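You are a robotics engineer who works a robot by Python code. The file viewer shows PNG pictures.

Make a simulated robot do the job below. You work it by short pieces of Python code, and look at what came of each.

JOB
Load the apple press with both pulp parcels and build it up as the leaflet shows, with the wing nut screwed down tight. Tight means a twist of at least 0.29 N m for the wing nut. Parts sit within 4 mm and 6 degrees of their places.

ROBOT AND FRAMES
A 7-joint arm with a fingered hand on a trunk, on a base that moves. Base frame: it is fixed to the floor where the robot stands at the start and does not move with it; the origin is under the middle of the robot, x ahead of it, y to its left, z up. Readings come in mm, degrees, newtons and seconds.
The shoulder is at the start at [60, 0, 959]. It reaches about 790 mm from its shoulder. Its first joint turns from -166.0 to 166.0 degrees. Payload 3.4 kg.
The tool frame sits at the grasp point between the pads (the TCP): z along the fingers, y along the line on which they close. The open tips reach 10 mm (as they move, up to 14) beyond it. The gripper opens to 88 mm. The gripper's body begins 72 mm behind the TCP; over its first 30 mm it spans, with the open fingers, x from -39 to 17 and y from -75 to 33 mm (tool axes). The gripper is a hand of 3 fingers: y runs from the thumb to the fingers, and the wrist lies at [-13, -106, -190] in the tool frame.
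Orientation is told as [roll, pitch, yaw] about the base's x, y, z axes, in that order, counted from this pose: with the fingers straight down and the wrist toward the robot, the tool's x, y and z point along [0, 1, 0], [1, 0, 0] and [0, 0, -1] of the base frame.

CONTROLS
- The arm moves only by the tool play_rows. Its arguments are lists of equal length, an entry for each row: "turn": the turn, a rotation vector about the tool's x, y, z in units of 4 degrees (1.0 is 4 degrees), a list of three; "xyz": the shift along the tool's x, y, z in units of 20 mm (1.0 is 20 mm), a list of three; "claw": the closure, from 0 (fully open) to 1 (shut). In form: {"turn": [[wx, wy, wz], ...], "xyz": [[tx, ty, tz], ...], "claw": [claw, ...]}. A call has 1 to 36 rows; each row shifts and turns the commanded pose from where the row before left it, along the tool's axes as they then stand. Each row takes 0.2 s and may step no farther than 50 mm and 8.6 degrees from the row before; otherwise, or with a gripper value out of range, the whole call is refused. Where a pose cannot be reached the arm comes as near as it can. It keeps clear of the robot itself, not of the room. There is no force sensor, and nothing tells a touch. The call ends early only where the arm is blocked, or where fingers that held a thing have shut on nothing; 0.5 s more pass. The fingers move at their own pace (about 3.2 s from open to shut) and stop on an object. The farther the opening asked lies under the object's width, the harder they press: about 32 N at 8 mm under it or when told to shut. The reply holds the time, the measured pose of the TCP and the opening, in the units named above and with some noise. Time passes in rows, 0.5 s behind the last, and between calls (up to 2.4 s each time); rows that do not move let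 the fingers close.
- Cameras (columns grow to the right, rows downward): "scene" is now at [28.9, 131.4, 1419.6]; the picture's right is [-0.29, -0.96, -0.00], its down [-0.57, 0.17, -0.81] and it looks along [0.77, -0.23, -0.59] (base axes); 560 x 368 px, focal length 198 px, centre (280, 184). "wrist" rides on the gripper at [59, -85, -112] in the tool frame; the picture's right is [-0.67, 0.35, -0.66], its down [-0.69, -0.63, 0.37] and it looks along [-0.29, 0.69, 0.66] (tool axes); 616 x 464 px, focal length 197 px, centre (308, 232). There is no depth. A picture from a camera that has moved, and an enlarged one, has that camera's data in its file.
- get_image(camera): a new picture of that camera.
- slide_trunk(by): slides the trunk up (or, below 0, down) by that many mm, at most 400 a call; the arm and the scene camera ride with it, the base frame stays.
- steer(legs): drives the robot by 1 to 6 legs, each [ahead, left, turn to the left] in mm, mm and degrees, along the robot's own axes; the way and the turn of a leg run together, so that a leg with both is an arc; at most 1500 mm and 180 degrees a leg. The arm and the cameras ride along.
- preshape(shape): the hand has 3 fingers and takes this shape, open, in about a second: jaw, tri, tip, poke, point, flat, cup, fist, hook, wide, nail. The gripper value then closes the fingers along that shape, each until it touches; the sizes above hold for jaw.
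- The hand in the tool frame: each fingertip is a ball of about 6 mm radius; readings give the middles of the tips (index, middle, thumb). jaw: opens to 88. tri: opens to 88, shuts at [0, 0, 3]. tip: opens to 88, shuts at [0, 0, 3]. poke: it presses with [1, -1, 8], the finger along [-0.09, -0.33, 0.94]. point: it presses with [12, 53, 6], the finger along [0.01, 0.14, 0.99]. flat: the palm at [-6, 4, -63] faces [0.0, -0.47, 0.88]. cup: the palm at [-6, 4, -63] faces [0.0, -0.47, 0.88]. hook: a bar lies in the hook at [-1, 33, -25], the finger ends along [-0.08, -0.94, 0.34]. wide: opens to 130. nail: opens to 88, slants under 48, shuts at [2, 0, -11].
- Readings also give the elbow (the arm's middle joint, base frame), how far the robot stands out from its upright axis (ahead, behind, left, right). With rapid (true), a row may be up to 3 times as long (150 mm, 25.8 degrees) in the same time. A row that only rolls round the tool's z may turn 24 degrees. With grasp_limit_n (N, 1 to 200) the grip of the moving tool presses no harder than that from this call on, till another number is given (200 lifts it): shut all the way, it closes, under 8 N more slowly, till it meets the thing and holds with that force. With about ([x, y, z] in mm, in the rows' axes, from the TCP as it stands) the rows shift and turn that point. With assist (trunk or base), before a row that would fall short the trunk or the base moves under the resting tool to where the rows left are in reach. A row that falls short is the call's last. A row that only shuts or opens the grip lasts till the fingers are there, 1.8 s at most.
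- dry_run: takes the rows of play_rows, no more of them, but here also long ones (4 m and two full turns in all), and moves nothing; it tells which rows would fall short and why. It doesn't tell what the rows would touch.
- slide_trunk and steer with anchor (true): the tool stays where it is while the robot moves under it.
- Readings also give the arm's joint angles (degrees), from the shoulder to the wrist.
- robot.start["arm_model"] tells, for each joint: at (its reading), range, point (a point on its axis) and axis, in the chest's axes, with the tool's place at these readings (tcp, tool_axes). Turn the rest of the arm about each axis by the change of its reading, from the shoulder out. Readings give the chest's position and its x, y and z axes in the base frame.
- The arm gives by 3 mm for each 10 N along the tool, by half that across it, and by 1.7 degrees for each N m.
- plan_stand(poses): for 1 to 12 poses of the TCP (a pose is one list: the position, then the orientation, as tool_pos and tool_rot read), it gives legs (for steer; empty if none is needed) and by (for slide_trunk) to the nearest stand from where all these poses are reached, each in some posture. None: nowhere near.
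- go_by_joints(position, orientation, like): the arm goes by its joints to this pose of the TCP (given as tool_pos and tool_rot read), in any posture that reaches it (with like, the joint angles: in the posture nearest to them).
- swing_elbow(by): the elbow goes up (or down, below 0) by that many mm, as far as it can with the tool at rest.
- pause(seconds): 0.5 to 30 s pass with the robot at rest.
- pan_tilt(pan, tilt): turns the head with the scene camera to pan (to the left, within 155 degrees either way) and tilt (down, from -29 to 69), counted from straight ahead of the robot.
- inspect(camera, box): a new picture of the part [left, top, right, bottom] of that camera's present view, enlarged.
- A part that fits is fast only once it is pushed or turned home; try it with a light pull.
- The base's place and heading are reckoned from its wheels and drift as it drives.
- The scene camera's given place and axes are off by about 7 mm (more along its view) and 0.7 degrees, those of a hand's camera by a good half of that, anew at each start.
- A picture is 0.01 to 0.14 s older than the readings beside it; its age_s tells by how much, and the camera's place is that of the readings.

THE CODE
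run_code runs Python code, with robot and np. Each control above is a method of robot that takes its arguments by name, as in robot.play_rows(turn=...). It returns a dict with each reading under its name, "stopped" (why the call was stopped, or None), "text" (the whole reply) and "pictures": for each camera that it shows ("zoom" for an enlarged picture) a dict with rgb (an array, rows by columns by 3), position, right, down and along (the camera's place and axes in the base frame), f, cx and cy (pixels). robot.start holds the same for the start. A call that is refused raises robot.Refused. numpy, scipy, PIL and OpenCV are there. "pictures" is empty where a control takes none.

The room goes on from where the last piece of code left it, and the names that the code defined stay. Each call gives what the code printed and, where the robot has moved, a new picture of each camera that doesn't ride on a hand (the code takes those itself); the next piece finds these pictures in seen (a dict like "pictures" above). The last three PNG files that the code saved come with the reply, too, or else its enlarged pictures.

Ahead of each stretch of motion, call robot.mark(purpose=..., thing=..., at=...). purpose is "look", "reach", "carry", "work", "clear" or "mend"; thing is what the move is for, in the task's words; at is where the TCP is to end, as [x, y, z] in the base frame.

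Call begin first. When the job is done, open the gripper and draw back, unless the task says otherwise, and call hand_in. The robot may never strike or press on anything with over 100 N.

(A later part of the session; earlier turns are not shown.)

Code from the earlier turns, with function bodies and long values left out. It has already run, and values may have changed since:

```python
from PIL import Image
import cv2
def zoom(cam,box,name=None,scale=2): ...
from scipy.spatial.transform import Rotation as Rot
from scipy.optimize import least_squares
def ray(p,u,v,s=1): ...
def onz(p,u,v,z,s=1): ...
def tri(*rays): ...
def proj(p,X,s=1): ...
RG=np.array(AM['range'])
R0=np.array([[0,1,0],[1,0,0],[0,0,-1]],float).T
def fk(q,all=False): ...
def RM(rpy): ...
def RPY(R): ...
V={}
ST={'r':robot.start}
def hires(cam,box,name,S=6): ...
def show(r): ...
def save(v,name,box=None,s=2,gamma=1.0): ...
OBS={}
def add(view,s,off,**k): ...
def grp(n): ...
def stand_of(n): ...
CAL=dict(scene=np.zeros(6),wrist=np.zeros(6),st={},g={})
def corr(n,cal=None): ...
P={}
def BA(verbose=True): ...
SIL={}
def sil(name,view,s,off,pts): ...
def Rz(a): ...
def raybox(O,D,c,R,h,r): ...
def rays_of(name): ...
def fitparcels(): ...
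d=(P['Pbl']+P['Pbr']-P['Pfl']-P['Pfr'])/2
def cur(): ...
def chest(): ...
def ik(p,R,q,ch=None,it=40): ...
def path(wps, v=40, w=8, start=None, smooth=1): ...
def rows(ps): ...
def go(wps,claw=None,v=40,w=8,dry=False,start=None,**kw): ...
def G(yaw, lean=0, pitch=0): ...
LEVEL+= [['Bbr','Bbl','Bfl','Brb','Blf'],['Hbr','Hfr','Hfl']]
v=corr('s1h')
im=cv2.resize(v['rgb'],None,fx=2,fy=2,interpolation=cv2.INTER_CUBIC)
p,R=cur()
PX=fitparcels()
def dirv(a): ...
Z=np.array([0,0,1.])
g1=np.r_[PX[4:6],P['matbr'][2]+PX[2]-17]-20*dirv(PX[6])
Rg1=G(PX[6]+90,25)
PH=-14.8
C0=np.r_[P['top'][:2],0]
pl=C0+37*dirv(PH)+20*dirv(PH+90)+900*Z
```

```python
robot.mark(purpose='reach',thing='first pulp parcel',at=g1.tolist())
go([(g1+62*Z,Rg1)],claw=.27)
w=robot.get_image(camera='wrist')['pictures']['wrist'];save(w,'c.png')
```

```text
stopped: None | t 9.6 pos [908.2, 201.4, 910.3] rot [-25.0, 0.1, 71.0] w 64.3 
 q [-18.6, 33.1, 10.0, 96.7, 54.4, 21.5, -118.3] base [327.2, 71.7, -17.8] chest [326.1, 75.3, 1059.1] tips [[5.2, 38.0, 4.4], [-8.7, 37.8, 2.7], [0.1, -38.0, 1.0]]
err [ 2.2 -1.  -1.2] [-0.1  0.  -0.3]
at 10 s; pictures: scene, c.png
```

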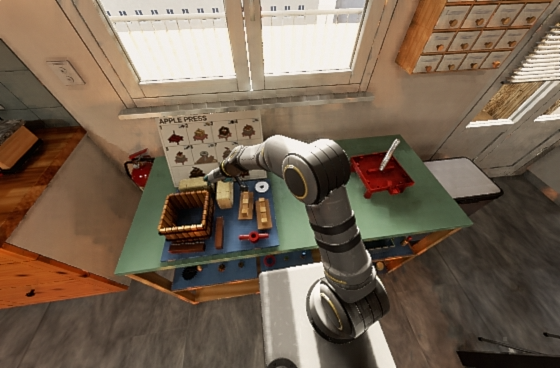

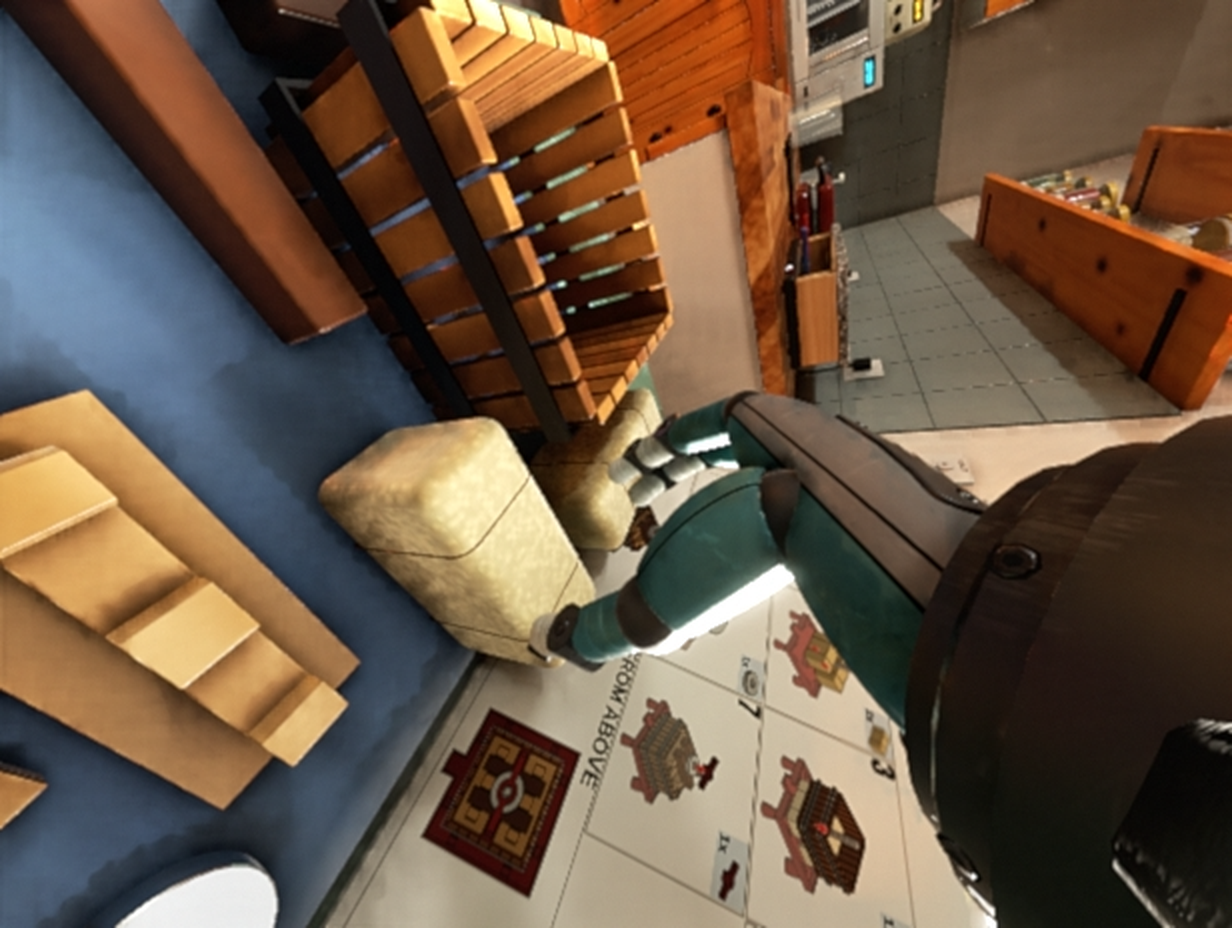

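```python
hires('wrist',[0,0,410,464],'w2',S=3);hires('scene',[180,135,273,215],'s2')
SHEET={}
def sheet(view,names,file='a.png',half=25,k=4,cols=6,gamma=.8):
    v=corr(view);tiles=[];info=[]
    a=(255*(v['rgb']/255.)**gamma).astype(np.uint8);a=cv2.copyMakeBorder(a,half,half,half,half,cv2.BORDER_CONSTANT)
    for n in names:
        if (P[n]-v['position'])@v['along']<=0: continue
        u,w=proj(v,P[n])[0];H,W=v['rgb'].shape[:2]
        if not(0<=u<W and 0<=w<H): continue
        x,y=int(round(u)),int(round(w));t=cv2.resize(a[y:y+2*half,x:x+2*half],None,fx=k,fy=k,interpolation=cv2.INTER_CUBIC)
        cv2.putText(t,n,(3,14),0,.5,(0,255,0),1);cv2.rectangle(t,(0,0),(2*half*k,2*half*k),(255,255,255),1)
        i=len(tiles);tiles.append(t);info.append((n,x-half,y-half,(i%cols)*2*half*k,(i//cols)*2*half*k))
    while len(tiles)%cols: tiles.append(np.zeros_like(tiles[0]))
    Image.fromarray(np.vstack([np.hstack(tiles[i:i+cols]) for i in range(0,len(tiles),cols)])).save(file)
    SHEET[view]=({n:r for n,*r in info},k)
def pick(view,**kw):
    info,k=SHEET[view]
    for n,(u,v) in kw.items():
        x,y,ox,oy=info[n];OBS[(view,n)]=(x+(u-ox)/k,y+(v-oy)/k)
sheet('w2',list(P));save('s2','b.png')
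```

```text
at 10 s; pictures: a.png, b.png
```

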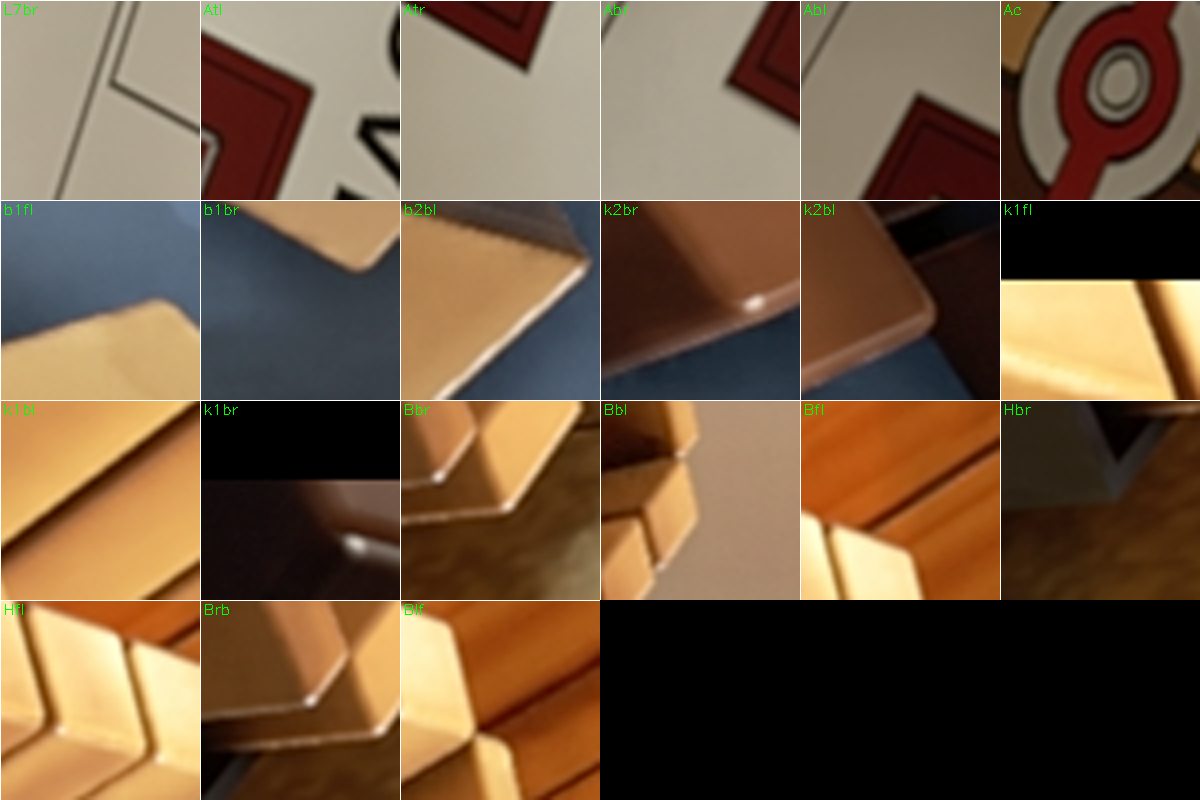

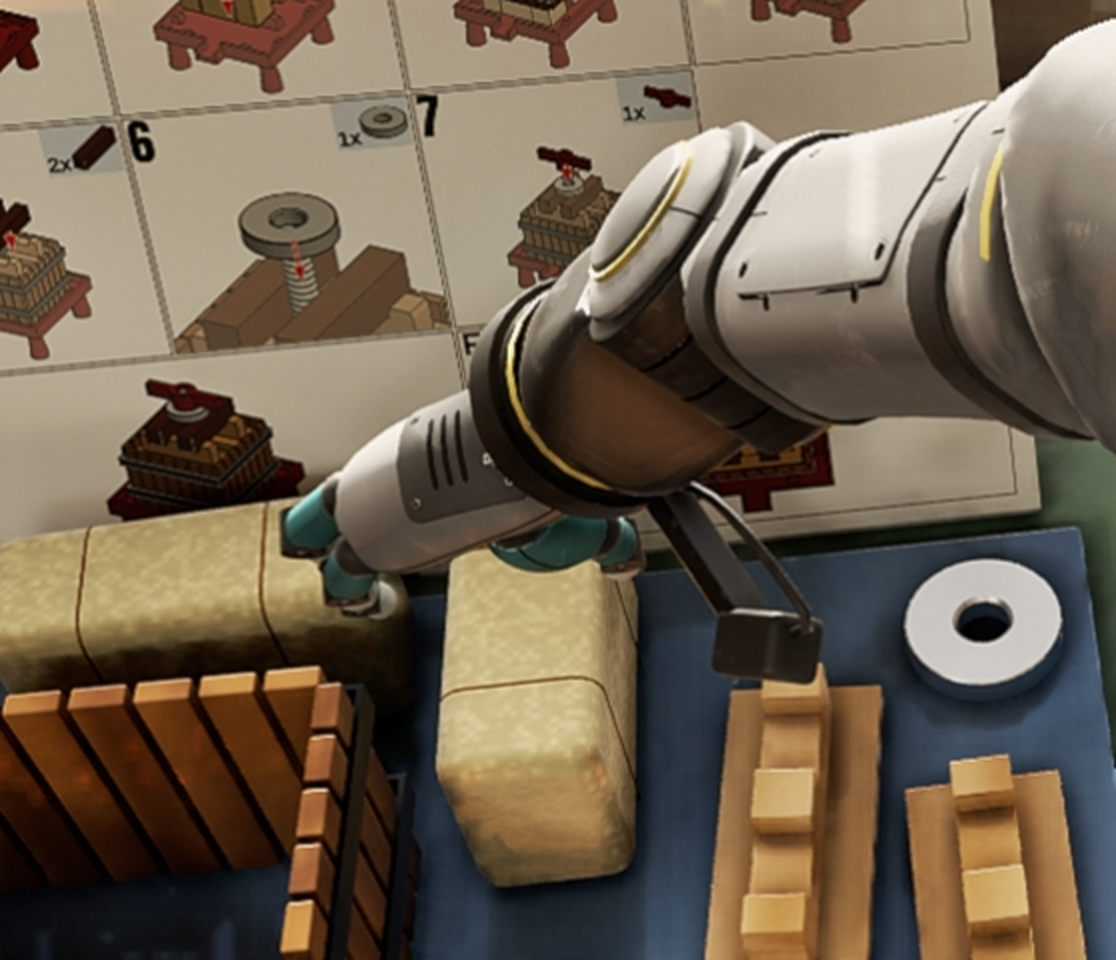

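```python
pick('w2',L7br=(110,84),Atl=(315,89),Atr=(528,73),Abr=(724,85),Abl=(918,92),Ac=(1119,83),b1fl=(166,296),b1br=(362,277),b2bl=(594,262),k2br=(754,304),k2bl=(937,316),k1br=(355,545),Bbr=(509,509),Bbl=(699,516),Bfl=(912,551),Hbr=(1119,500),Brb=(311,703),Blf=(512,744))
add('s2',2,(0,0),washer=(984,620),matbr=(1079,527),b1br=(882,686),b2br=(1059,771),b2bl=(906,790),Bbr=(321,666),LAbr=(1016,493),L4br=(969,41),Abr=(834,485))
BA(['matbr','top','Bbr','washer'])
sil('p1','w2',2/3,(0,0),[(350,462),(430,422),(490,418),(530,468),(570,540),(350,537),(420,607),(500,657),(319,490)])
PX=fitparcels()
for n in ['Bbr','Brb','Hbr','Hfr']: print(n,Rz(PX[6]).T@(P[n]-np.r_[PX[4:6],0]))
def camR(v):
    U,_,Wt=np.linalg.svd(np.stack([v['right'],v['down'],v['along']],1));return U@Wt
for n in ['w0m','w1m','w2']:
    v=V[n];R=RM(v['st']['tool_rot'])
    with np.printoptions(precision=2): print(R.T@(v['position']-v['st']['tool_pos']),np.degrees(Rot.from_matrix(R.T@camR(v)).as_rotvec()))
x=robot.get_image(camera='wrist');print({k:v for k,v in x.items() if k!='pictures'},x['pictures']['wrist']['position'],V['w2']['position'])
```

```text
cost 50.5 236
scene [-2.7  -0.34 -3.85  0.23  0.7   0.83] [1.63 1.8  2.21 0.1  0.14 0.14]
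wrist [ 0.29 -0.49 -0.49  0.06  0.31 -0.31] [1.81 1.03 2.28 0.14 0.1  0.13]
{0: array([-1.41,  0.76,  0.25])}
s0m 0.7 []; s0p 0.84 []; s1m 0.49 []; s1p 0.73 []; s2 0.39 []; w0m 0.94 [('LAbr', 3.1)]; w1m 0.65 []; w1p 0.61 []; w2 0.62 []; 
matbr [933.  -10.5 791.1] [1.8 1.5 2.7]
top [ 715.3 -453.  1014.4] [2.3 1.5 2.7]
Bbr [911.6 260.  891.5] [1.5 1.5 2.6]
washer [898.8  43.3 803.5] [1.7 1.4 2.7]
dims,r [127.1  53.1  75.9   9.1] p1 [925.2 196.5 -18.8] p2 [999.2 296.6  74.6] rms 0.5568152105139843 zmat 791.1451349920533
Bbr [-33.4  55.8 891.5]
Brb [-41.2  48.1 891.6]
Hbr [-31.3  46.  877.9]
Hfr [-186.    49.7  877.8]
[  60.   -85.8 -110.1] [-41.47  46.95 130.83]
[  58.78  -84.59 -110.9 ] [-41.77  46.85 130.72]
[  59.15  -86.39 -111.94] [-41.52  46.72 130.88]
{'stopped': None, 'text': 'taken', 'taken': ''} [784.7 152.7 986.9] [784.7 152.7 986.9]
at 10 s; pictures: none, as the robot has not moved
```

```python
LOG=[(np.array(V[n]['st']['tool_pos']),RM(V[n]['st']['tool_rot']),V[n]['position'],camR(V[n])) for n in ['w0m','w1m','w2']]
def tc():
    return np.mean([R.T@(pc-p) for p,R,pc,Rc in LOG],0),Rot.from_matrix([R.T@Rc for p,R,pc,Rc in LOG]).mean().as_matrix()
PTC=np.array([59.,-85.,-112.]);RTC=tc()[1]
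def tool_of(v):
    if isinstance(v,str):v=V[v]
    R=camR(v)@RTC.T;return v['position']-R@PTC,R
p1,R1=tool_of('w1m');pr,Rr=LOG[1][:2];pt,Rt=ST['cmd']
pe=p1+R1@Rr.T@(pt-pr);Re=R1@Rr.T@Rt;p2,R2=tool_of('w2')
with np.printoptions(precision=2):
    print(pe,p2,pt,np.degrees(Rot.from_matrix(R2@Re.T).as_rotvec()))
    for n in ['w0m','w1m','w2']:
        st=V[n]['st'];p,R=fk(st['joint angles']);A=np.array(st['chest axes']).T
        print(n,tool_of(n)[0],RPY(tool_of(n)[1]),st['tool_pos'],st['tool_rot'],A@p+st['chest position'],RPY(A@R))
    print(CAL['g'])
for nm,a,b_ in [('idxPIP',(668,425),(352,596)),('midPIP',(712,458),(304,535))]:
    X,e=tri(ray(corr('w2'),*a,2/3),ray(corr('s2'),*b_,2));print(nm,R2.T@(X-p2),e)
for nm,b_,z in [('idx outer',(324,575),-28),('mid outer',(281,520),-30)]:
    o,d=ray(corr('s2'),*b_,2);o=R2.T@(o-p2);d=R2.T@d;print(nm,o+d*(z-o[2])/d[2])
```

```text
[906.46 200.84 909.5 ] [907.62 199.87 909.99] [905.98 202.36 911.49] [-0.02  0.11 -0.33]
w0m [ 271.02 -276.15 1134.06] [ 0.11 -0.05  0.03] [271.7, -277.4, 1136.0] [0.0, 0.0, 0.0] [ 271.82 -277.51 1136.41] [-0.01  0.03  0.03]
w1m [ 500.96 -272.43 1234.64] [ -0.14  -0.06 -17.5 ] [500.6, -271.8, 1235.5] [0.0, 0.0, -17.5] [ 501.28 -273.44 1235.1 ] [ -0.12  -0.14 -17.63]
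w2 [907.62 199.87 909.99] [-24.97   0.19  70.93] [908.2, 201.4, 910.3] [-25.0, 0.1, 71.0] [909.34 201.65 911.33] [-24.95   0.03  70.89]
{'s0': array([-0.12, -0.06, -0.13,  0.02,  0.01,  0.01]), 's1': array([ 0.09,  0.03,  0.17, -0.01, -0.  ,  0.01]), 'w0': array([ 0.09,  0.08,  0.07, -0.  ,  0.02, -0.04]), 'w1': array([-0.07, -0.1 , -0.06, -0.02, -0.03,  0.04]), 's2': array([ 0.01,  0.02, -0.05, -0.  ,  0.  , -0.01]), 'w2': array([-0.02,  0.01, -0.01,  0.02,  0.02, -0.01])}
idxPIP [ 12.3  36.  -32.7] [0.8, 0.8]
midPIP [-12.3  49.1 -30.1] [2.5, 2.5]
idx outer [  2.7  45.2 -28. ]
mid outer [-15.4  56.7 -30. ]
at 10 s; pictures: none, as the robot has not moved
```

```python
def est():
    # averaged estimate of the present TCP pose
    global PTC,RTC
    st=ST['r'];pa,Ra=np.array(st['tool_pos'],float),RM(st['tool_rot'])
    c,A=chest();p,R=fk(st['joint angles']);pb,Rb=A@p+c,A@R
    if ST.get('wt')!=st['time_s']:
        w=robot.get_image(camera='wrist')['pictures']['wrist'];ST['w']=w;ST['wt']=st['time_s']
        LOG.append((pa,Ra,w['position'],camR(w)));a,RTC=tc();n=len(LOG);PTC=(a*n+2*np.array([59,-85,-112.]))/(n+2)
    pc,Rc=tool_of(ST['w'])
    return (pa+pc)/2,Rot.from_matrix([Ra,Rc]).mean().as_matrix()
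cur=est
g1=np.r_[PX[4:6],P['matbr'][2]+PX[2]-17]-19.5*dirv(PX[6])-1.2*dirv(PX[6]+90);Rg1=G(PX[6]+90,25)
print(cur()[0],g1)
go([(g1+45*Z,Rg1,20),(g1,None,15)],claw=.307)
hires('wrist',[150,130,410,380],'w3',S=3);save('w3','a.png',s=1.5)
```

```text
[908.  200.9 910.4] [906.3 201.7 850.1]
stopped: None | t 10.9 pos [906.8, 200.9, 851.6] rot [-24.9, 0.0, 71.3] w 60.8 
 q [-10.4, 42.2, 20.2, 97.1, 61.0, 13.8, -132.6] base [327.3, 71.7, -17.8] chest [326.3, 75.1, 1059.1] tips [[4.7, 36.8, 3.3], [-9.8, 35.9, 3.1], [0.1, -37.3, 3.3]]
err [ 0.8 -0.9  1.2] [0.  0.1 0.1]
at 11 s; pictures: scene, a.png
```

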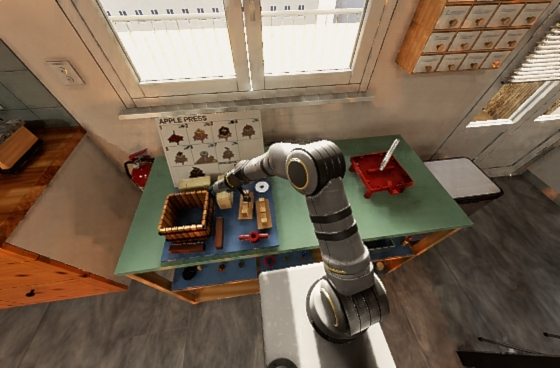

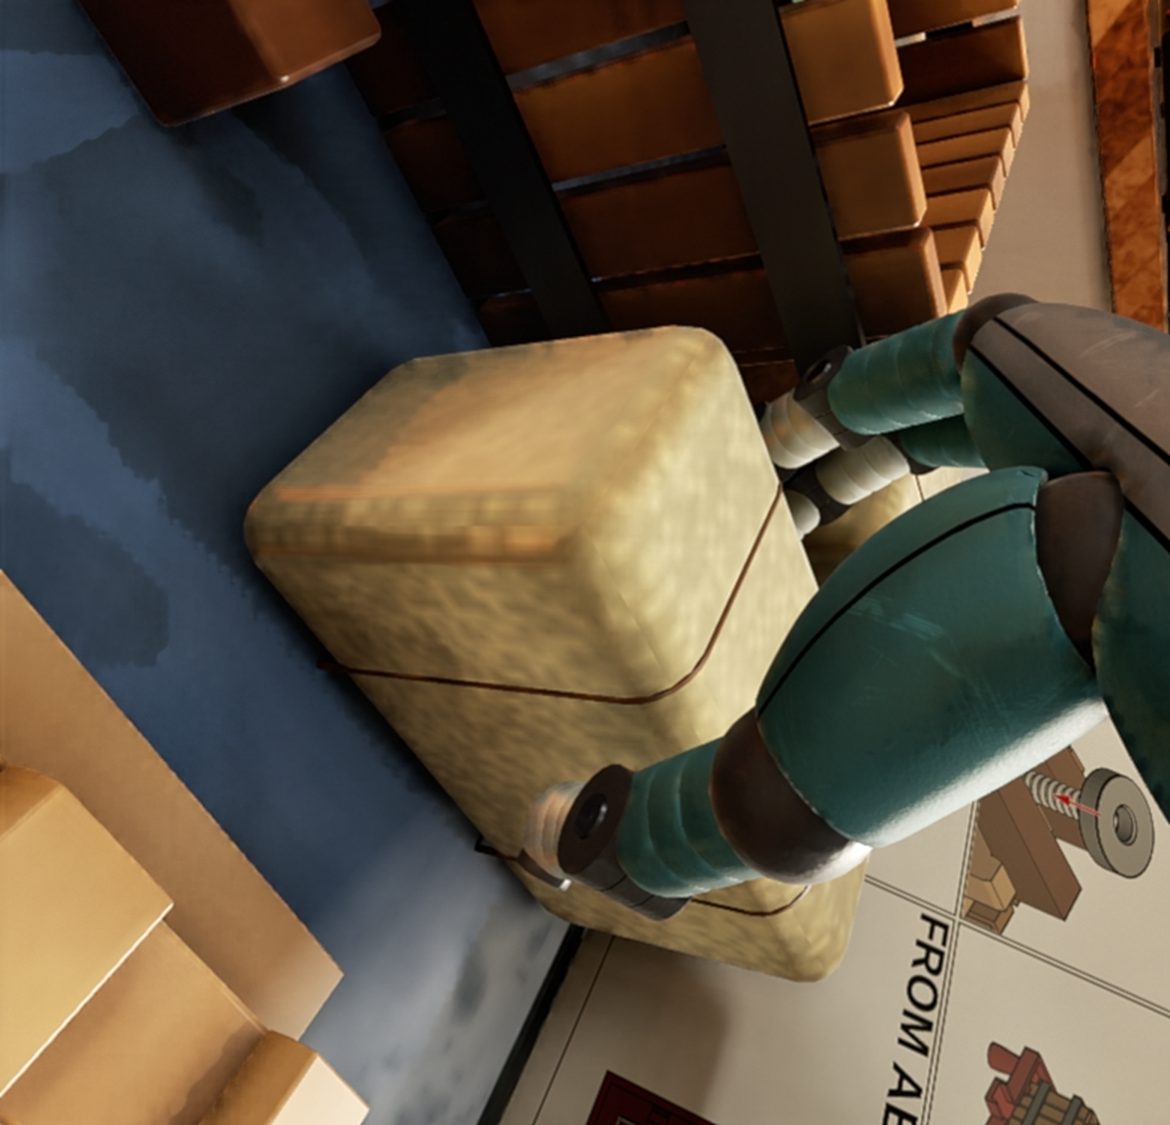

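```python
p,R=cur()
go([(p+1.8*dirv(PX[6]+90),R)]*5,claw=.56)
hires('wrist',[150,130,410,380],'w4',S=3)
robot.mark(purpose='carry',thing='first pulp parcel',at=pl.tolist())
p,R=cur()
go([(p+8*Z,R),(p+24*Z,R),(p+50*Z,R)])
hires('wrist',[150,130,410,380],'w5',S=3)
Image.fromarray(np.hstack([V['w4']['rgb'],V['w5']['rgb']])).save('a.png')
```

```text
stopped: None | t 13.3 pos [907.1, 203.1, 850.4] rot [-24.9, 0.1, 71.4] w 41.8 
 q [-10.7, 42.4, 20.0, 96.9, 60.8, 13.8, -132.3] base [327.2, 71.7, -17.8] chest [326.1, 75.3, 1059.1] tips [[5.1, 30.2, 3.1], [-10.6, 31.3, 3.9], [-0.1, -28.4, 3.1]]
err [ 0.1  1.  -0.7] [-0.1  0.   0.1]
stopped: None | t 14.5 pos [907.7, 200.8, 901.6] rot [-24.8, 0.1, 71.4] w 43.1 
 q [-16.3, 34.2, 12.6, 97.2, 54.4, 20.5, -120.1] base [327.3, 71.7, -17.8] chest [326.6, 75.4, 1059.1] tips [[5.1, 30.2, 3.1], [-9.0, 31.2, 3.7], [1.3, -29.2, 3.3]]
err [-0.6 -2.   0.3] [0.  0.1 0. ]
at 15 s; pictures: scene, a.png
```

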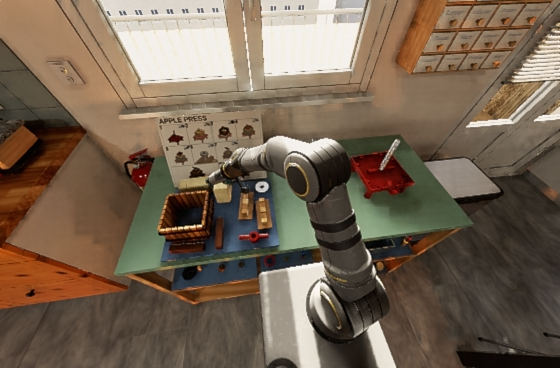

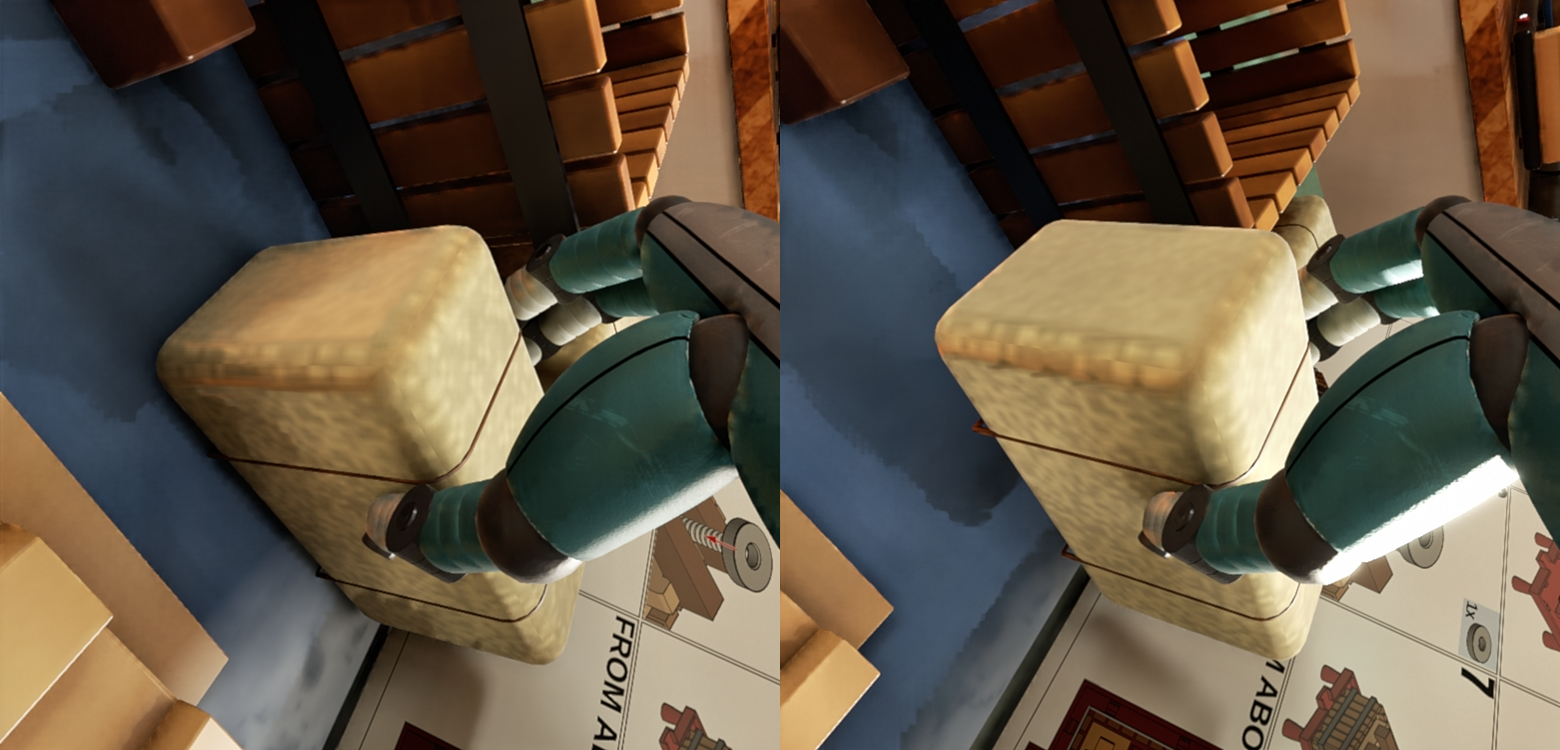

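```python
hires('scene',[180,150,273,215],'s5');save('s5','a.png')
def fit6(name,h,r,c0,R0_):
    O,D=rays_of(name)
    def res(x): return np.r_[raybox(O,D,c0+x[:3],Rot.from_rotvec(np.radians(x[3:])).as_matrix()@R0_,h,r),x*.002]
    s=least_squares(res,np.full(6,.1),diff_step=None,loss='soft_l1',f_scale=.6,jac=lambda x:np.stack([(res(x+e*.02)-res(x-e*.02))/.04 for e in np.eye(6)],1))
    c=c0+s.x[:3];R=Rot.from_rotvec(np.radians(s.x[3:])).as_matrix()@R0_
    print(name,'c',c,'rpy',Rot.from_matrix(R).as_euler('xyz',degrees=True),'rms %.2f'%s.fun[:-6].std());return c,R
HP=PX[:3]/2
sil('h4','w4',1,(0,0),[(300,243),(420,229),(466,225),(497,275),(530,360),(240,273),(190,320),(157,365),(190,420),(260,505),(330,592),(420,636),(500,658),(548,661),(578,595)])
sil('h5','w5',1,(-780,0),[(1100,222),(1220,228),(1275,235),(1300,290),(1315,390),(1020,247),(965,298),(935,335),(955,382),(1020,482),(1085,586),(1150,627),(1240,651),(1290,656),(1315,610)])
c4,R4=fit6('h4',HP,PX[3],np.r_[PX[4:6],829],Rz(PX[6]));c5,R5=fit6('h5',HP,PX[3],np.r_[PX[4:6],875],Rz(PX[6]))
```

```text
h4 c [928.4 197.6 827.1] rpy [ -3.1  -0.1 -19.6] rms 0.47
h5 c [922.5 196.5 873.6] rpy [ -2.6   9.7 -20.7] rms 0.39
at 15 s; pictures: a.png
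```

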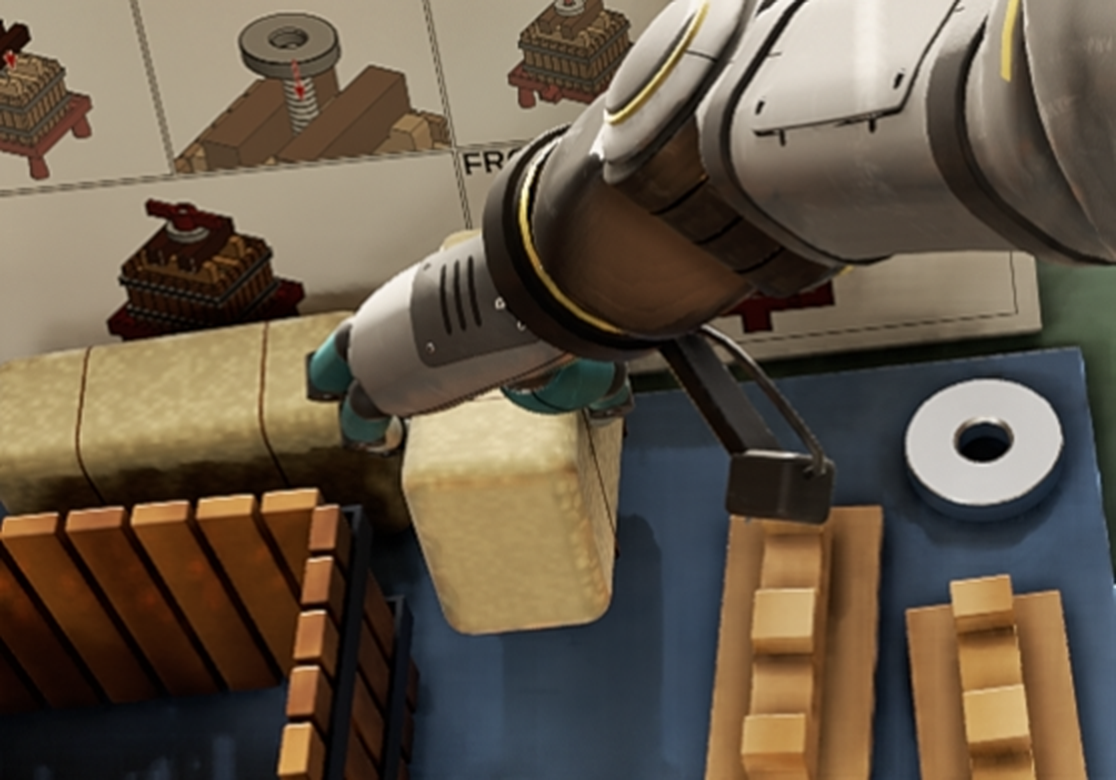

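```python
sil('h5','s5',2,(0,0),[(402,470),(412,540),(430,600),(470,634),(570,627),(612,590),(618,520),(621,450),(460,231)])
c5,R5=fit6('h5',HP,PX[3],np.r_[PX[4:6],875],Rz(PX[6]))
def press():
    global C0,PH,EA,EL
    C0=np.r_[(P['top'][:2]+sum(P[n] for n in['Pbl','Pbr','Pfl','Pfr'])[:2]/4)/2,0]
    d=(P['Pbl']+P['Pbr']-P['Pfl']-P['Pfr'])/2;e=(P['Pbl']-P['Pbr']+P['Pfl']-P['Pfr'])/2
    PH=(np.degrees(np.arctan2(d[1],d[0]))+np.degrees(np.arctan2(e[1],e[0]))-90)/2;EA=dirv(PH);EL=dirv(PH+90)
    print('press',C0,round(PH,2),'top',P['top'],'rim',P['Pbl'][2].round(1))
def inP(X): return Rz(PH).T@(np.array(X)-C0)
press()
def want(c,R,ct,Rt):
    p,Rc=cur();D=Rt@R.T;return ct+D@(p-c),D@Rc
pt,Rt=want(c5,R5,C0+44*EA+5*EL+920*Z,Rz(PH-90))
print(inP(pt),RPY(Rt))
p,R=cur()
wp=[(p+[-25,-30,40],R),(pt+130*EL+15*Z+6*EA,Rt),(pt,Rt,25)]
go(wp,dry=True,v=35)
```

```text
h5 c [922.1 196.  874.1] rpy [ -1.    9.6 -20.1] rms 0.80
press [ 715.1 -452.8    0. ] -15.1 top [ 715.3 -453.  1014.4] rim 855.4
[ 43.5  25.2 943.7] [-34.4  -0.7 -13.6]
23 rows; my ik [ 14.7  43.9 -28.6  80.   62.7  17.1 -97. ] 0.0
every row is in reach
fingertips at the last pose, as now bent (base frame): [[793.0, -444.0, 938.0], [791.0, -456.0, 945.0], [735.0, -433.0, 939.0]]
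at 15 s; pictures: scene
```

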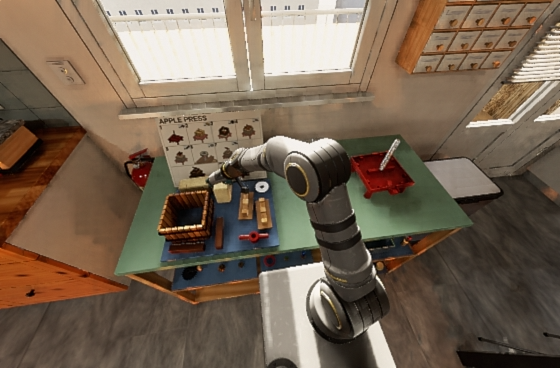

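```python
go(wp,v=35)
hires('wrist',[100,90,450,464],'w6',S=3);hires('scene',[335,130,428,208],'s6')
save('w6','a.png',s=1,gamma=.8);save('s6','b.png',gamma=.8)
```

```text
stopped: None | t 20.4 pos [763.8, -439.5, 942.9] rot [-34.4, -1.0, -13.4] w 43.6 
 q [15.2, 43.3, -27.4, 80.7, 62.8, 16.5, -97.8] base [327.2, 71.7, -17.8] chest [326.9, 73.7, 1058.8] tips [[5.6, 29.5, 3.3], [-8.9, 30.2, 3.4], [0.8, -29.8, 3.2]]
err [ 0.1  0.7 -0.7] [-0.  -0.3  0.2]
at 20 s; pictures: scene, a.png, b.png
```

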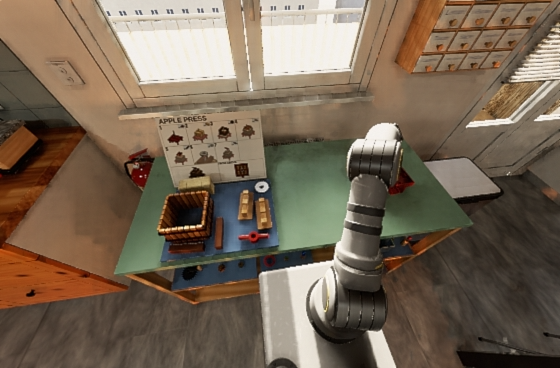

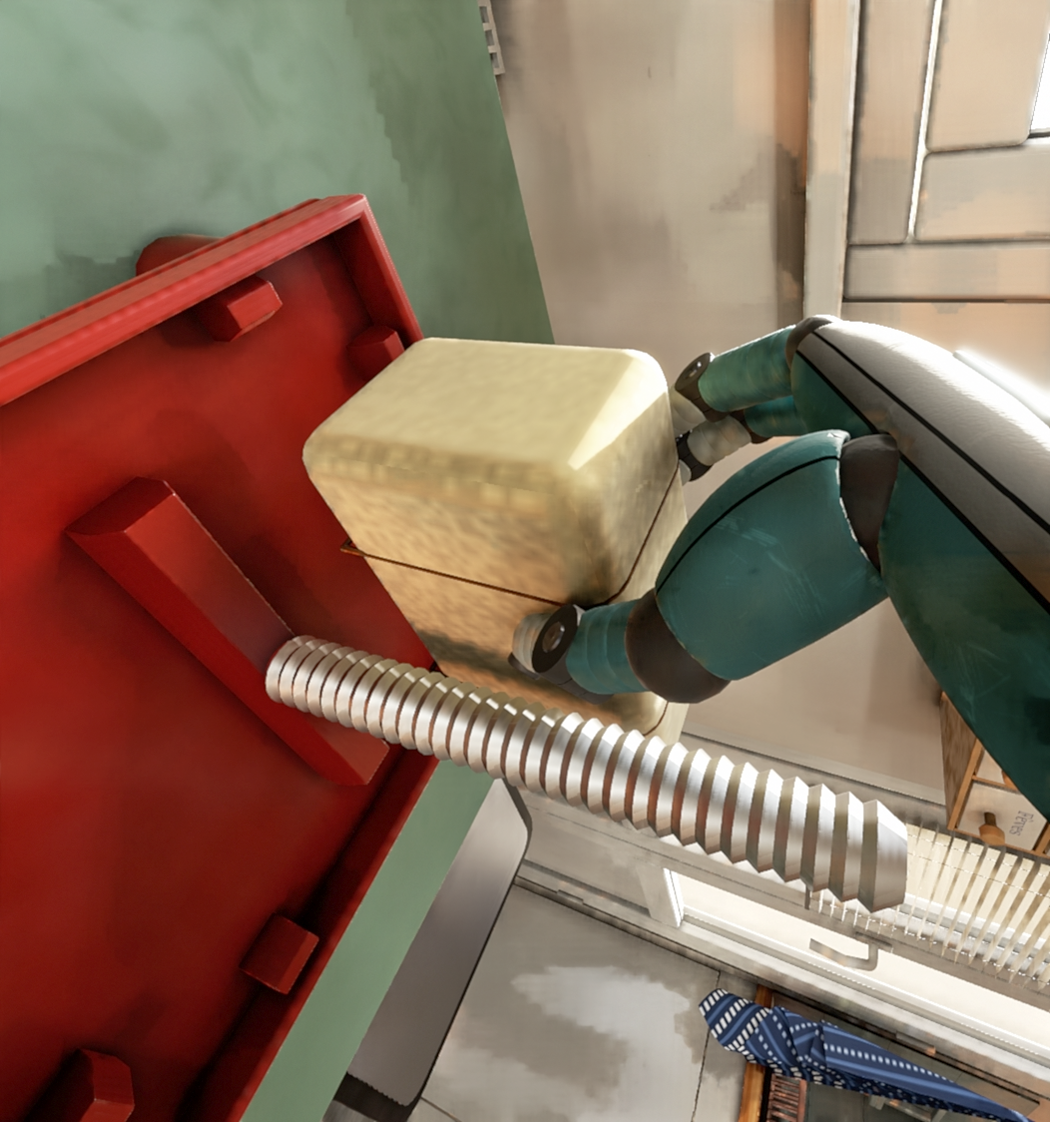

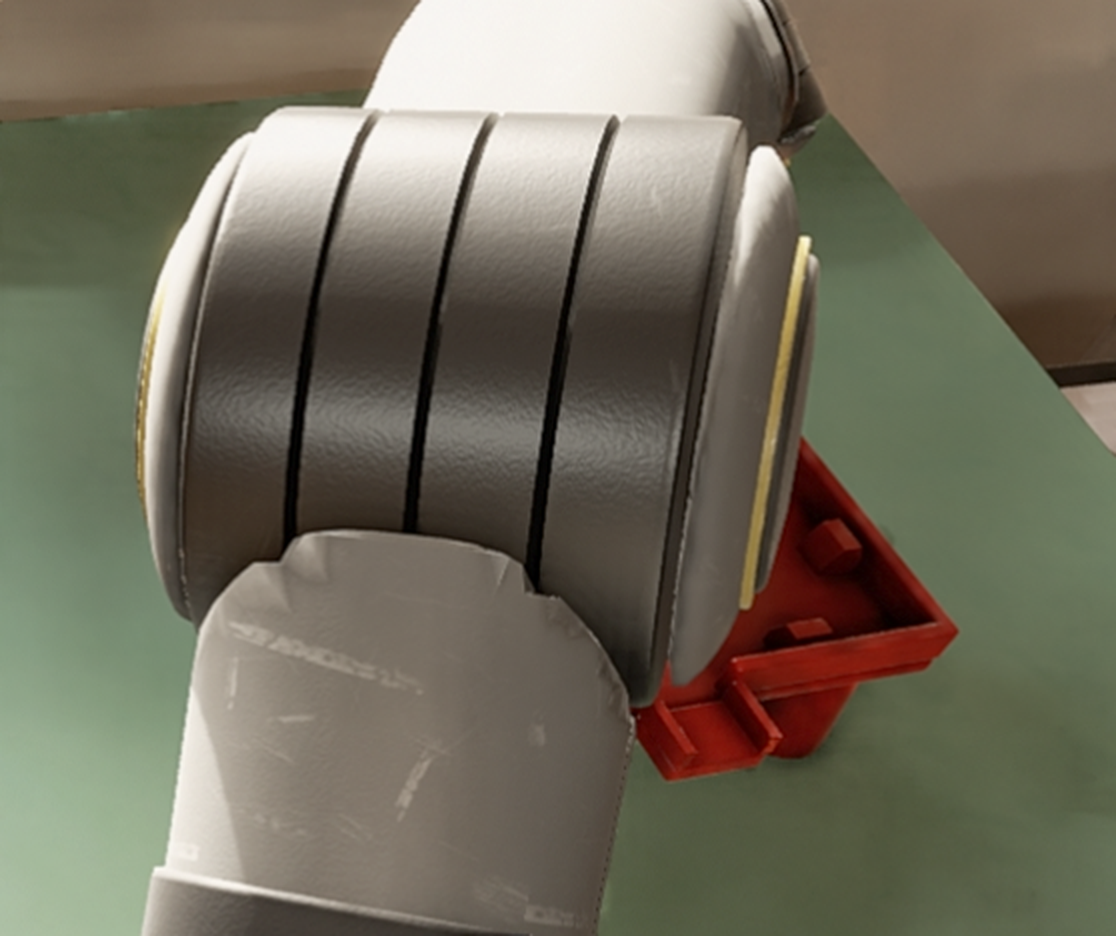

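```python
add('w1p',2,(0,0),LBob=(549,196),LBib=(569,211),LBif=(545,247),LBof=(526,231),LFob=(348,464),LFib=(369,480),LFif=(338,526),LFof=(316,510),RBib=(1001,601),RBob=(1018,615),RBof=(1001,652),RBif=(984,638),RFib=(870,891),RFob=(889,907),RFof=(868,953),RFif=(849,937),FLil=(367,682),FLir=(414,721),FLor=(399,744),FLol=(351,705),FRil=(688,936),FRir=(729,970),FRor=(718,992),FRol=(676,958))
add('s1p',2,(0,0),LBob=(253,398),LBib=(271,394),LBif=(288,420),LBof=(268,424),LFob=(376,598),LFib=(396,592),LFif=(414,623),LFof=(394,627),RFib=(822,522),RFob=(838,519),RFof=(860,547),RFif=(843,550),RBib=(673,333),RBob=(688,331),RBof=(706,353),RBif=(691,355),FLil=(521,668),FLir=(559,662),FLor=(568,676),FLol=(530,683),FRil=(783,624),FRir=(820,617),FRor=(830,631),FRol=(794,637))
add('w6',1,(0,0),LBob=(270,283),LBib=(282,305),LBif=(241,331),LBof=(225,306),RBib=(306,931),RBob=(320,938),RBof=(288,994),RBif=(273,988),Pbl=(366,195),Rbl=(177,491),Rfl=(127,530),Rfl0=(65,531),Rfr=(370,785))
LEVEL.append([n for v,n in OBS if v=='w1p' and n[:2] in('LB','LF','RB','RF','FL','FR')])
BA(['top']);press()
for n in LEVEL[-1]+['Rbl','Rfl','Rbr','Rfr','Rfl0','Rfr0','Pbl','Pfr']: print(n,inP(P[n]),end=' ')
print()
sil('h6','w6',1,(0,0),[(470,339),(590,346),(645,354),(670,410),(684,500),(390,365),(335,415),(303,455),(325,502),(390,602),(430,659),(686,720)])
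c6,R6=fit6('h6',HP,PX[3],C0+44*EA+5*EL+920*Z,Rz(PH-90));print(inP(c6))
sil('p1','w3',1.5,(0,0),[(450,354),(620,331),(700,328),(745,392),(800,540),(360,403),(290,468),(244,530),(290,612),(400,748),(500,868),(630,942),(750,972),(815,980),(855,910)])
PX=fitparcels();HP=PX[:3]/2
print(raybox(*rays_of('p1'),np.r_[PX[4:6],P['matbr'][2]+HP[2]],Rz(PX[6]),HP,PX[3]))
c4,R4=fit6('h4',HP,PX[3],np.r_[PX[4:6],829],Rz(PX[6]));c5,R5=fit6('h5',HP,PX[3],np.r_[PX[4:6],875],Rz(PX[6]))
c6,R6=fit6('h6',HP,PX[3],C0+44*EA+5*EL+920*Z,Rz(PH-90));print(inP(c6))
v=corr('w6')
for u,w in [(301,635),(576,713),(879,799),(283,705),(592,812),(870,912)]:
    o,d=ray(v,u,w);n=np.cross(d,Z);n/=np.linalg.norm(n);t=(C0-o)[:2]@d[:2]/(d[:2]@d[:2]);print('rod edge',round((o-C0)@n,2),(o+t*d)[2].round(1))
```

```text
cost 2818.8 310
scene [-11.19   2.24   2.9   -0.22   1.37   0.53] [1.39 1.68 1.42 0.09 0.11 0.11]
wrist [-14.92  -3.31   2.17  -0.28   0.74  -0.5 ] [1.43 0.98 0.8  0.09 0.09 0.1 ]
{0: array([2.18, 0.53, 0.4 ])}
s0m 1.17 []; s0p 2.93 [('Rbl', 3.3), ('Rfr', 3.8), ('Rfr0', 6.4)]; s1m 1.47 [('LTR', 4.0), ('L4tr', 3.0)]; s1p 26.02 [('Pbl', 3.1), ('Pfr', 6.3), ('Pfl', 5.2), ('top', 6.6), ('Rbl', 9.4), ('Rfl', 9.9), ('Rbr', 8.6), ('Rfr', 11.6), ('Rfl0', 12.9), ('LBob', 7.6), ('LBib', 4.8), ('LBif', 5.3), ('LBof', 7.7), ('LFob', 7.6), ('LFib', 5.1), ('LFif', 6.2), ('LFof', 8.4), ('RBib', 75.6), ('RBob', 74.7), ('RBof', 74.8), ('RBif', 75.5), ('FLil', 4.3), ('FLir', 3.8), ('FLor', 4.0), ('FLol', 4.5)]; s2 0.54 []; w0m 0.98 []; w1m 1.11 []; w1p 39.67 [('Pbl', 3.2), ('Pfr', 4.9), ('top', 10.1), ('Rbl', 5.3), ('Rfl', 7.2), ('Rbr', 6.7), ('Rfr', 4.3), ('Rfl0', 6.2), ('LBob', 5.3), ('LBib', 6.4), ('LBif', 10.3), ('LBof', 9.4), ('RBib', 117.5), ('RBob', 116.5), ('RBof', 115.9), ('RBif', 116.7)]; w2 1.14 []; w6 15.65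 [('LBof', 3.7), ('RBib', 26.1), ('RBob', 27.9), ('RBof', 26.6), ('RBif', 25.0), ('Pbl', 3.6), ('Rbl', 7.5), ('Rfl', 7.0), ('Rfl0', 3.5), ('Rfr', 15.5)]; 
top [ 712.9 -446.9 1009.1] [1.2 1.1 1.6]
press [ 708.7 -443.4    0. ] -14.93 top [ 712.9 -446.9 1009.1] rim 858.7
LBob [ 38.9  95.7 874.8] LBib [ 39.2  90.7 874.8] LBif [ 28.6  90.7 874.8] LBof [ 28.3  96.2 874.8] LFob [-56.6  96.3 874.8] LFib [-56.2  90.4 874.8] LFif [-69.7  90.  874.8] LFof [-70.   95.9 874.8] RBib [-31.6 -26.  875.5] RBob [-31.  -32.1 875.5] RBof [-41.7 -32.5 875.6] RBif [-42.1 -26.5 875.6] RFib [-56.9 -67.2 875. ] RFob [-56.9 -73.7 875. ] RFof [-70.  -73.6 875. ] RFif [-69.9 -67.  875. ] FLil [-94.   65.6 874.8] FLir [-94.4  52.3 874.8] FLor [-100.5   52.3  874.8] FLol [-100.3   65.7  874.8] FRil [-94.8 -28.7 874.9] FRir [-95.  -42.  874.9] FRor [-100.9  -41.9  874.9] FRol [-100.7  -28.7  874.9] Rbl [ 11.4  59.4 851. ] Rfl [  0.1  59.6 850.9] Rbr [ 10.4 -65.4 851.2] Rfr [ -1.6 -63.1 850.8] Rfl0 [ -1.8  58.2 831.7] Rfr0 [-19.9 -53.7 854.4] Pbl [ 89.9  98.2 858.7] Pfr [-100.4  -95.2  858.9] 
h6 c [ 759.6 -456.8  904.6] rpy [   0.7   -0.3 -104.2] rms 0.28
[ 52.7   0.3 904.6]
dims,r [120.8  49.5  68.6 -58.3] p1 [918.3 195.5 -18.6] p2 [990.5 294.2  74.6] rms 0.7835874452351277 zmat 785.8847773118242
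[ 0.9  0.7  0.2  0.   0.7  1.1  0.7  0.   0.6  0.3  0.4 -0.   0.1  0.5  0.8  0.4 -0.2 -0.2  0.1 -0.2 -0.   0.1 -0.9 -0.5 -0.4  0.4  0.2  0.2  0.
  0.3 -0.2 -0.1 -0.4  1.4  1.4 -0.8 -0.6 -0.8 -0.7 -1.   0.4  0.4 -1.7 -0.7 -0.9  0.5  0.2 -0.1  0.7 -1.9 -0.4  0.2 -0.4 -0.4  0.3  0.4 -0.6  0.6
  0.1  0.2  0.9  0.5 -0.6 -0.7 -0.3 -1.1 -2.9 -2.8  0.6  0.7 -0.8  0.7  1.2  1.5  0.1 -0.1 -1.3 -2.4]
h4 c [921.4 196.4 816.2] rpy [ -2.8  -0.3 -18.6] rms 0.59
h5 c [916.7 195.3 862.5] rpy [ -1.1   8.9 -21. ] rms 0.84
h6 c [ 757.8 -454.2  907.1] rpy [   2.8   -0.7 -103.7] rms 0.48
[ 50.2   2.3 907.1]
rod edge -14.55 849.7
rod edge -14.83 932.4
rod edge -15.03 994.0
rod edge 2.0 854.7
rod edge 1.69 941.3
rod edge 2.01 993.5
at 20 s; pictures: none, as the robot has not moved
```

```python
for s in ['ib','ob','of','if']: OBS[('w6','RF'+s)]=OBS.pop(('w6','RB'+s))
for n in LEVEL[-1]: P.pop(n)
CAL.update(scene=np.array([-2.7,-.34,-3.85,.23,.7,.83]),wrist=np.array([.29,-.49,-.49,.06,.31,-.31]),g={})
BA([]);BA(['top']);press()
for n in LEVEL[-1]+['Rbl','Rfl','Rbr','Rfr','Rfl0','Rfr0','Pbl','Pfr']: print(n,inP(P[n]),end=' ')
print()
PX=fitparcels();HP=PX[:3]/2
print(raybox(*rays_of('p1'),np.r_[PX[4:6],P['matbr'][2]+HP[2]],Rz(PX[6]),HP,PX[3]))
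c4,R4=fit6('h4',HP,PX[3],np.r_[PX[4:6],829],Rz(PX[6]));c5,R5=fit6('h5',HP,PX[3],np.r_[PX[4:6],875],Rz(PX[6]))
c6,R6=fit6('h6',HP,PX[3],C0+44*EA+5*EL+920*Z,Rz(PH-90));print(inP(c6))
def rodedge(view,pts):
    v=corr(view)
    for u,w in pts:
        o,d=ray(v,u,w);n=np.cross(d,Z);n/=np.linalg.norm(n);t=(C0-o)[:2]@d[:2]/(d[:2]@d[:2]);print('rod edge',round((o-C0)@n,2),(o+t*d)[2].round(1))
rodedge('w6',[(301,635),(576,713),(879,799),(283,705),(592,812),(870,912),(846,792),(731,755),(907,826),(904,903)])
```

```text
cost 72.0 310
scene [-1.52  0.2  -4.5   0.31  0.6   0.81] [1.21 1.56 1.34 0.08 0.1  0.1 ]
wrist [ 1.05 -0.31 -0.59  0.16  0.31 -0.36] [1.35 0.95 0.78 0.09 0.09 0.09]
{0: array([-1.47,  0.51,  0.23])}
s0m 0.7 []; s0p 0.82 []; s1m 0.5 []; s1p 0.77 []; s2 0.39 []; w0m 0.95 [('LAbr', 3.1)]; w1m 0.66 []; w1p 0.61 []; w2 0.64 []; w6 1.14 []; 
cost 72.0 310
scene [-1.52  0.2  -4.5   0.31  0.6   0.81] [1.21 1.56 1.34 0.08 0.1  0.1 ]
wrist [ 1.05 -0.31 -0.59  0.16  0.31 -0.36] [1.35 0.95 0.78 0.09 0.09 0.09]
{0: array([-1.47,  0.51,  0.23])}
s0m 0.7 []; s0p 0.82 []; s1m 0.5 []; s1p 0.77 []; s2 0.39 []; w0m 0.95 [('LAbr', 3.1)]; w1m 0.66 []; w1p 0.61 []; w2 0.64 []; w6 1.14 []; 
top [ 716.4 -453.8 1014.6] [1.1 1.  1.4]
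press [ 716.3 -453.6    0. ] -15.08 top [ 716.4 -453.8 1014.6] rim 855.5
LBob [ 56.6  90.  853.4] LBib [ 56.8  83.5 853.4] LBif [ 42.7  83.2 853.4] LBof [ 42.6  90.2 853.3] LFob [-43.2  90.6 853.4] LFib [-42.9  83.9 853.5] LFif [-57.1  83.6 853.4] LFof [-57.3  90.3 853.3] RBib [ 56.3 -83.2 853.4] RBob [ 56.6 -90.  853.4] RBof [ 43.2 -89.9 853.4] RBif [ 43.  -83.2 853.4] RFib [-43.2 -82.8 853.3] RFob [-43.  -90.2 853.4] RFof [-56.9 -90.1 853.5] RFif [-57.1 -82.8 853.3] FLil [-83.1  57.2 853.4] FLir [-83.4  43.  853.4] FLor [-89.9  43.1 853.4] FLol [-89.8  57.4 853.4] FRil [-83.5 -42.9 853.4] FRir [-83.7 -56.9 853.4] FRor [-89.9 -56.8 853.4] FRol [-89.7 -42.9 853.4] Rbl [  6.3  61.6 857.5] Rfl [ -5.8  61.9 857.5] Rbr [  5.9 -61.9 857.5] Rfr [ -6.1 -61.9 857.7] Rfl0 [ -9.4  61.6 840.8] Rfr0 [-10.2 -61.8 842.4] Pbl [ 98.9  99.2 855.5] Pfr [-98.9 -99.  855.4] 
dims,r [127.4  53.4  75.9   9.3] p1 [925.9 196.8 -18.6] p2 [1000.1  297.2   74.5] rms 0.6165971225782995 zmat 791.5200399851999
[ 1.   0.5 -0.2 -0.6 -0.2 -0.3 -0.3 -0.8  0.3 -0.   0.1 -0.1 -0.2 -0.6  0.1 -0.1 -0.5 -0.3 -0.1  0.5  0.4  0.6 -0.4 -0.8 -0.9  0.3 -0.2 -0.2 -0.2
  0.5 -0.4 -0.1 -0.1  1.7  1.7 -0.3 -0.1 -0.5 -0.2 -0.2  0.8  0.7 -0.8  0.5 -0.3  0.4  0.1 -0.4  0.3 -1.5  0.4  0.4  0.2  0.1  0.1  1.4  0.5  1.5
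  0.7  0.5  1.1  0.4  0.  -0.2 -0.  -0.5 -1.1 -1.1 -0.7 -0.7 -0.6  0.   0.7  1.   0.1 -0.2 -1.2 -1.5]
h4 c [928.6 197.8 827.9] rpy [ -3.   -0.1 -19.4] rms 0.47
h5 c [922.3 196.2 874.9] rpy [ -0.8   9.6 -20. ] rms 0.78
h6 c [ 759.8 -458.8  920.6] rpy [   0.8    0.2 -104. ] rms 0.26
[ 43.3   6.3 920.6]
rod edge -8.26 856.3
rod edge -8.52 945.2
rod edge -8.71 1010.7
rod edge 9.39 862.6
rod edge 8.99 954.9
rod edge 9.29 1010.1
rod edge -8.29 1004.7
rod edge -8.99 981.7
rod edge -5.61 1015.7
rod edge 6.3 1015.6
at 20 s; pictures: none, as the robot has not moved
```

```python
def atP(a,l,z): return C0+a*EA+l*EL+z*Z
ZF=841.3
pt,Rt=want(atP(42.6,6.8,921.5),Rz(-104.2),atP(37.4,0.6,878.0),Rz(PH-90))
go([(pt+20*Z+1.5*EA+1.5*EL,Rt,14),(pt+6*Z,Rt,8),(pt,Rt,4)])
hires('wrist',[100,90,450,464],'w7',S=3);save('w7','a.png',s=1,gamma=.8);print(inP(cur()[0]))
```

```text
stopped: None | t 21.9 pos [756.7, -443.2, 899.5] rot [-34.5, -0.9, -14.5] w 43.6 
 q [23.9, 45.7, -15.4, 82.0, 69.0, 8.7, -109.4] base [327.2, 71.7, -17.8] chest [326.8, 73.6, 1058.8] tips [[5.6, 29.5, 3.3], [-9.1, 31.2, 3.7], [0.0, -28.2, 2.9]]
err [-0.9  1.   0.5] [-0.1  0.1 -0.2]
[ 36.   20.8 900. ]
at 22 s; pictures: scene, a.png
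```

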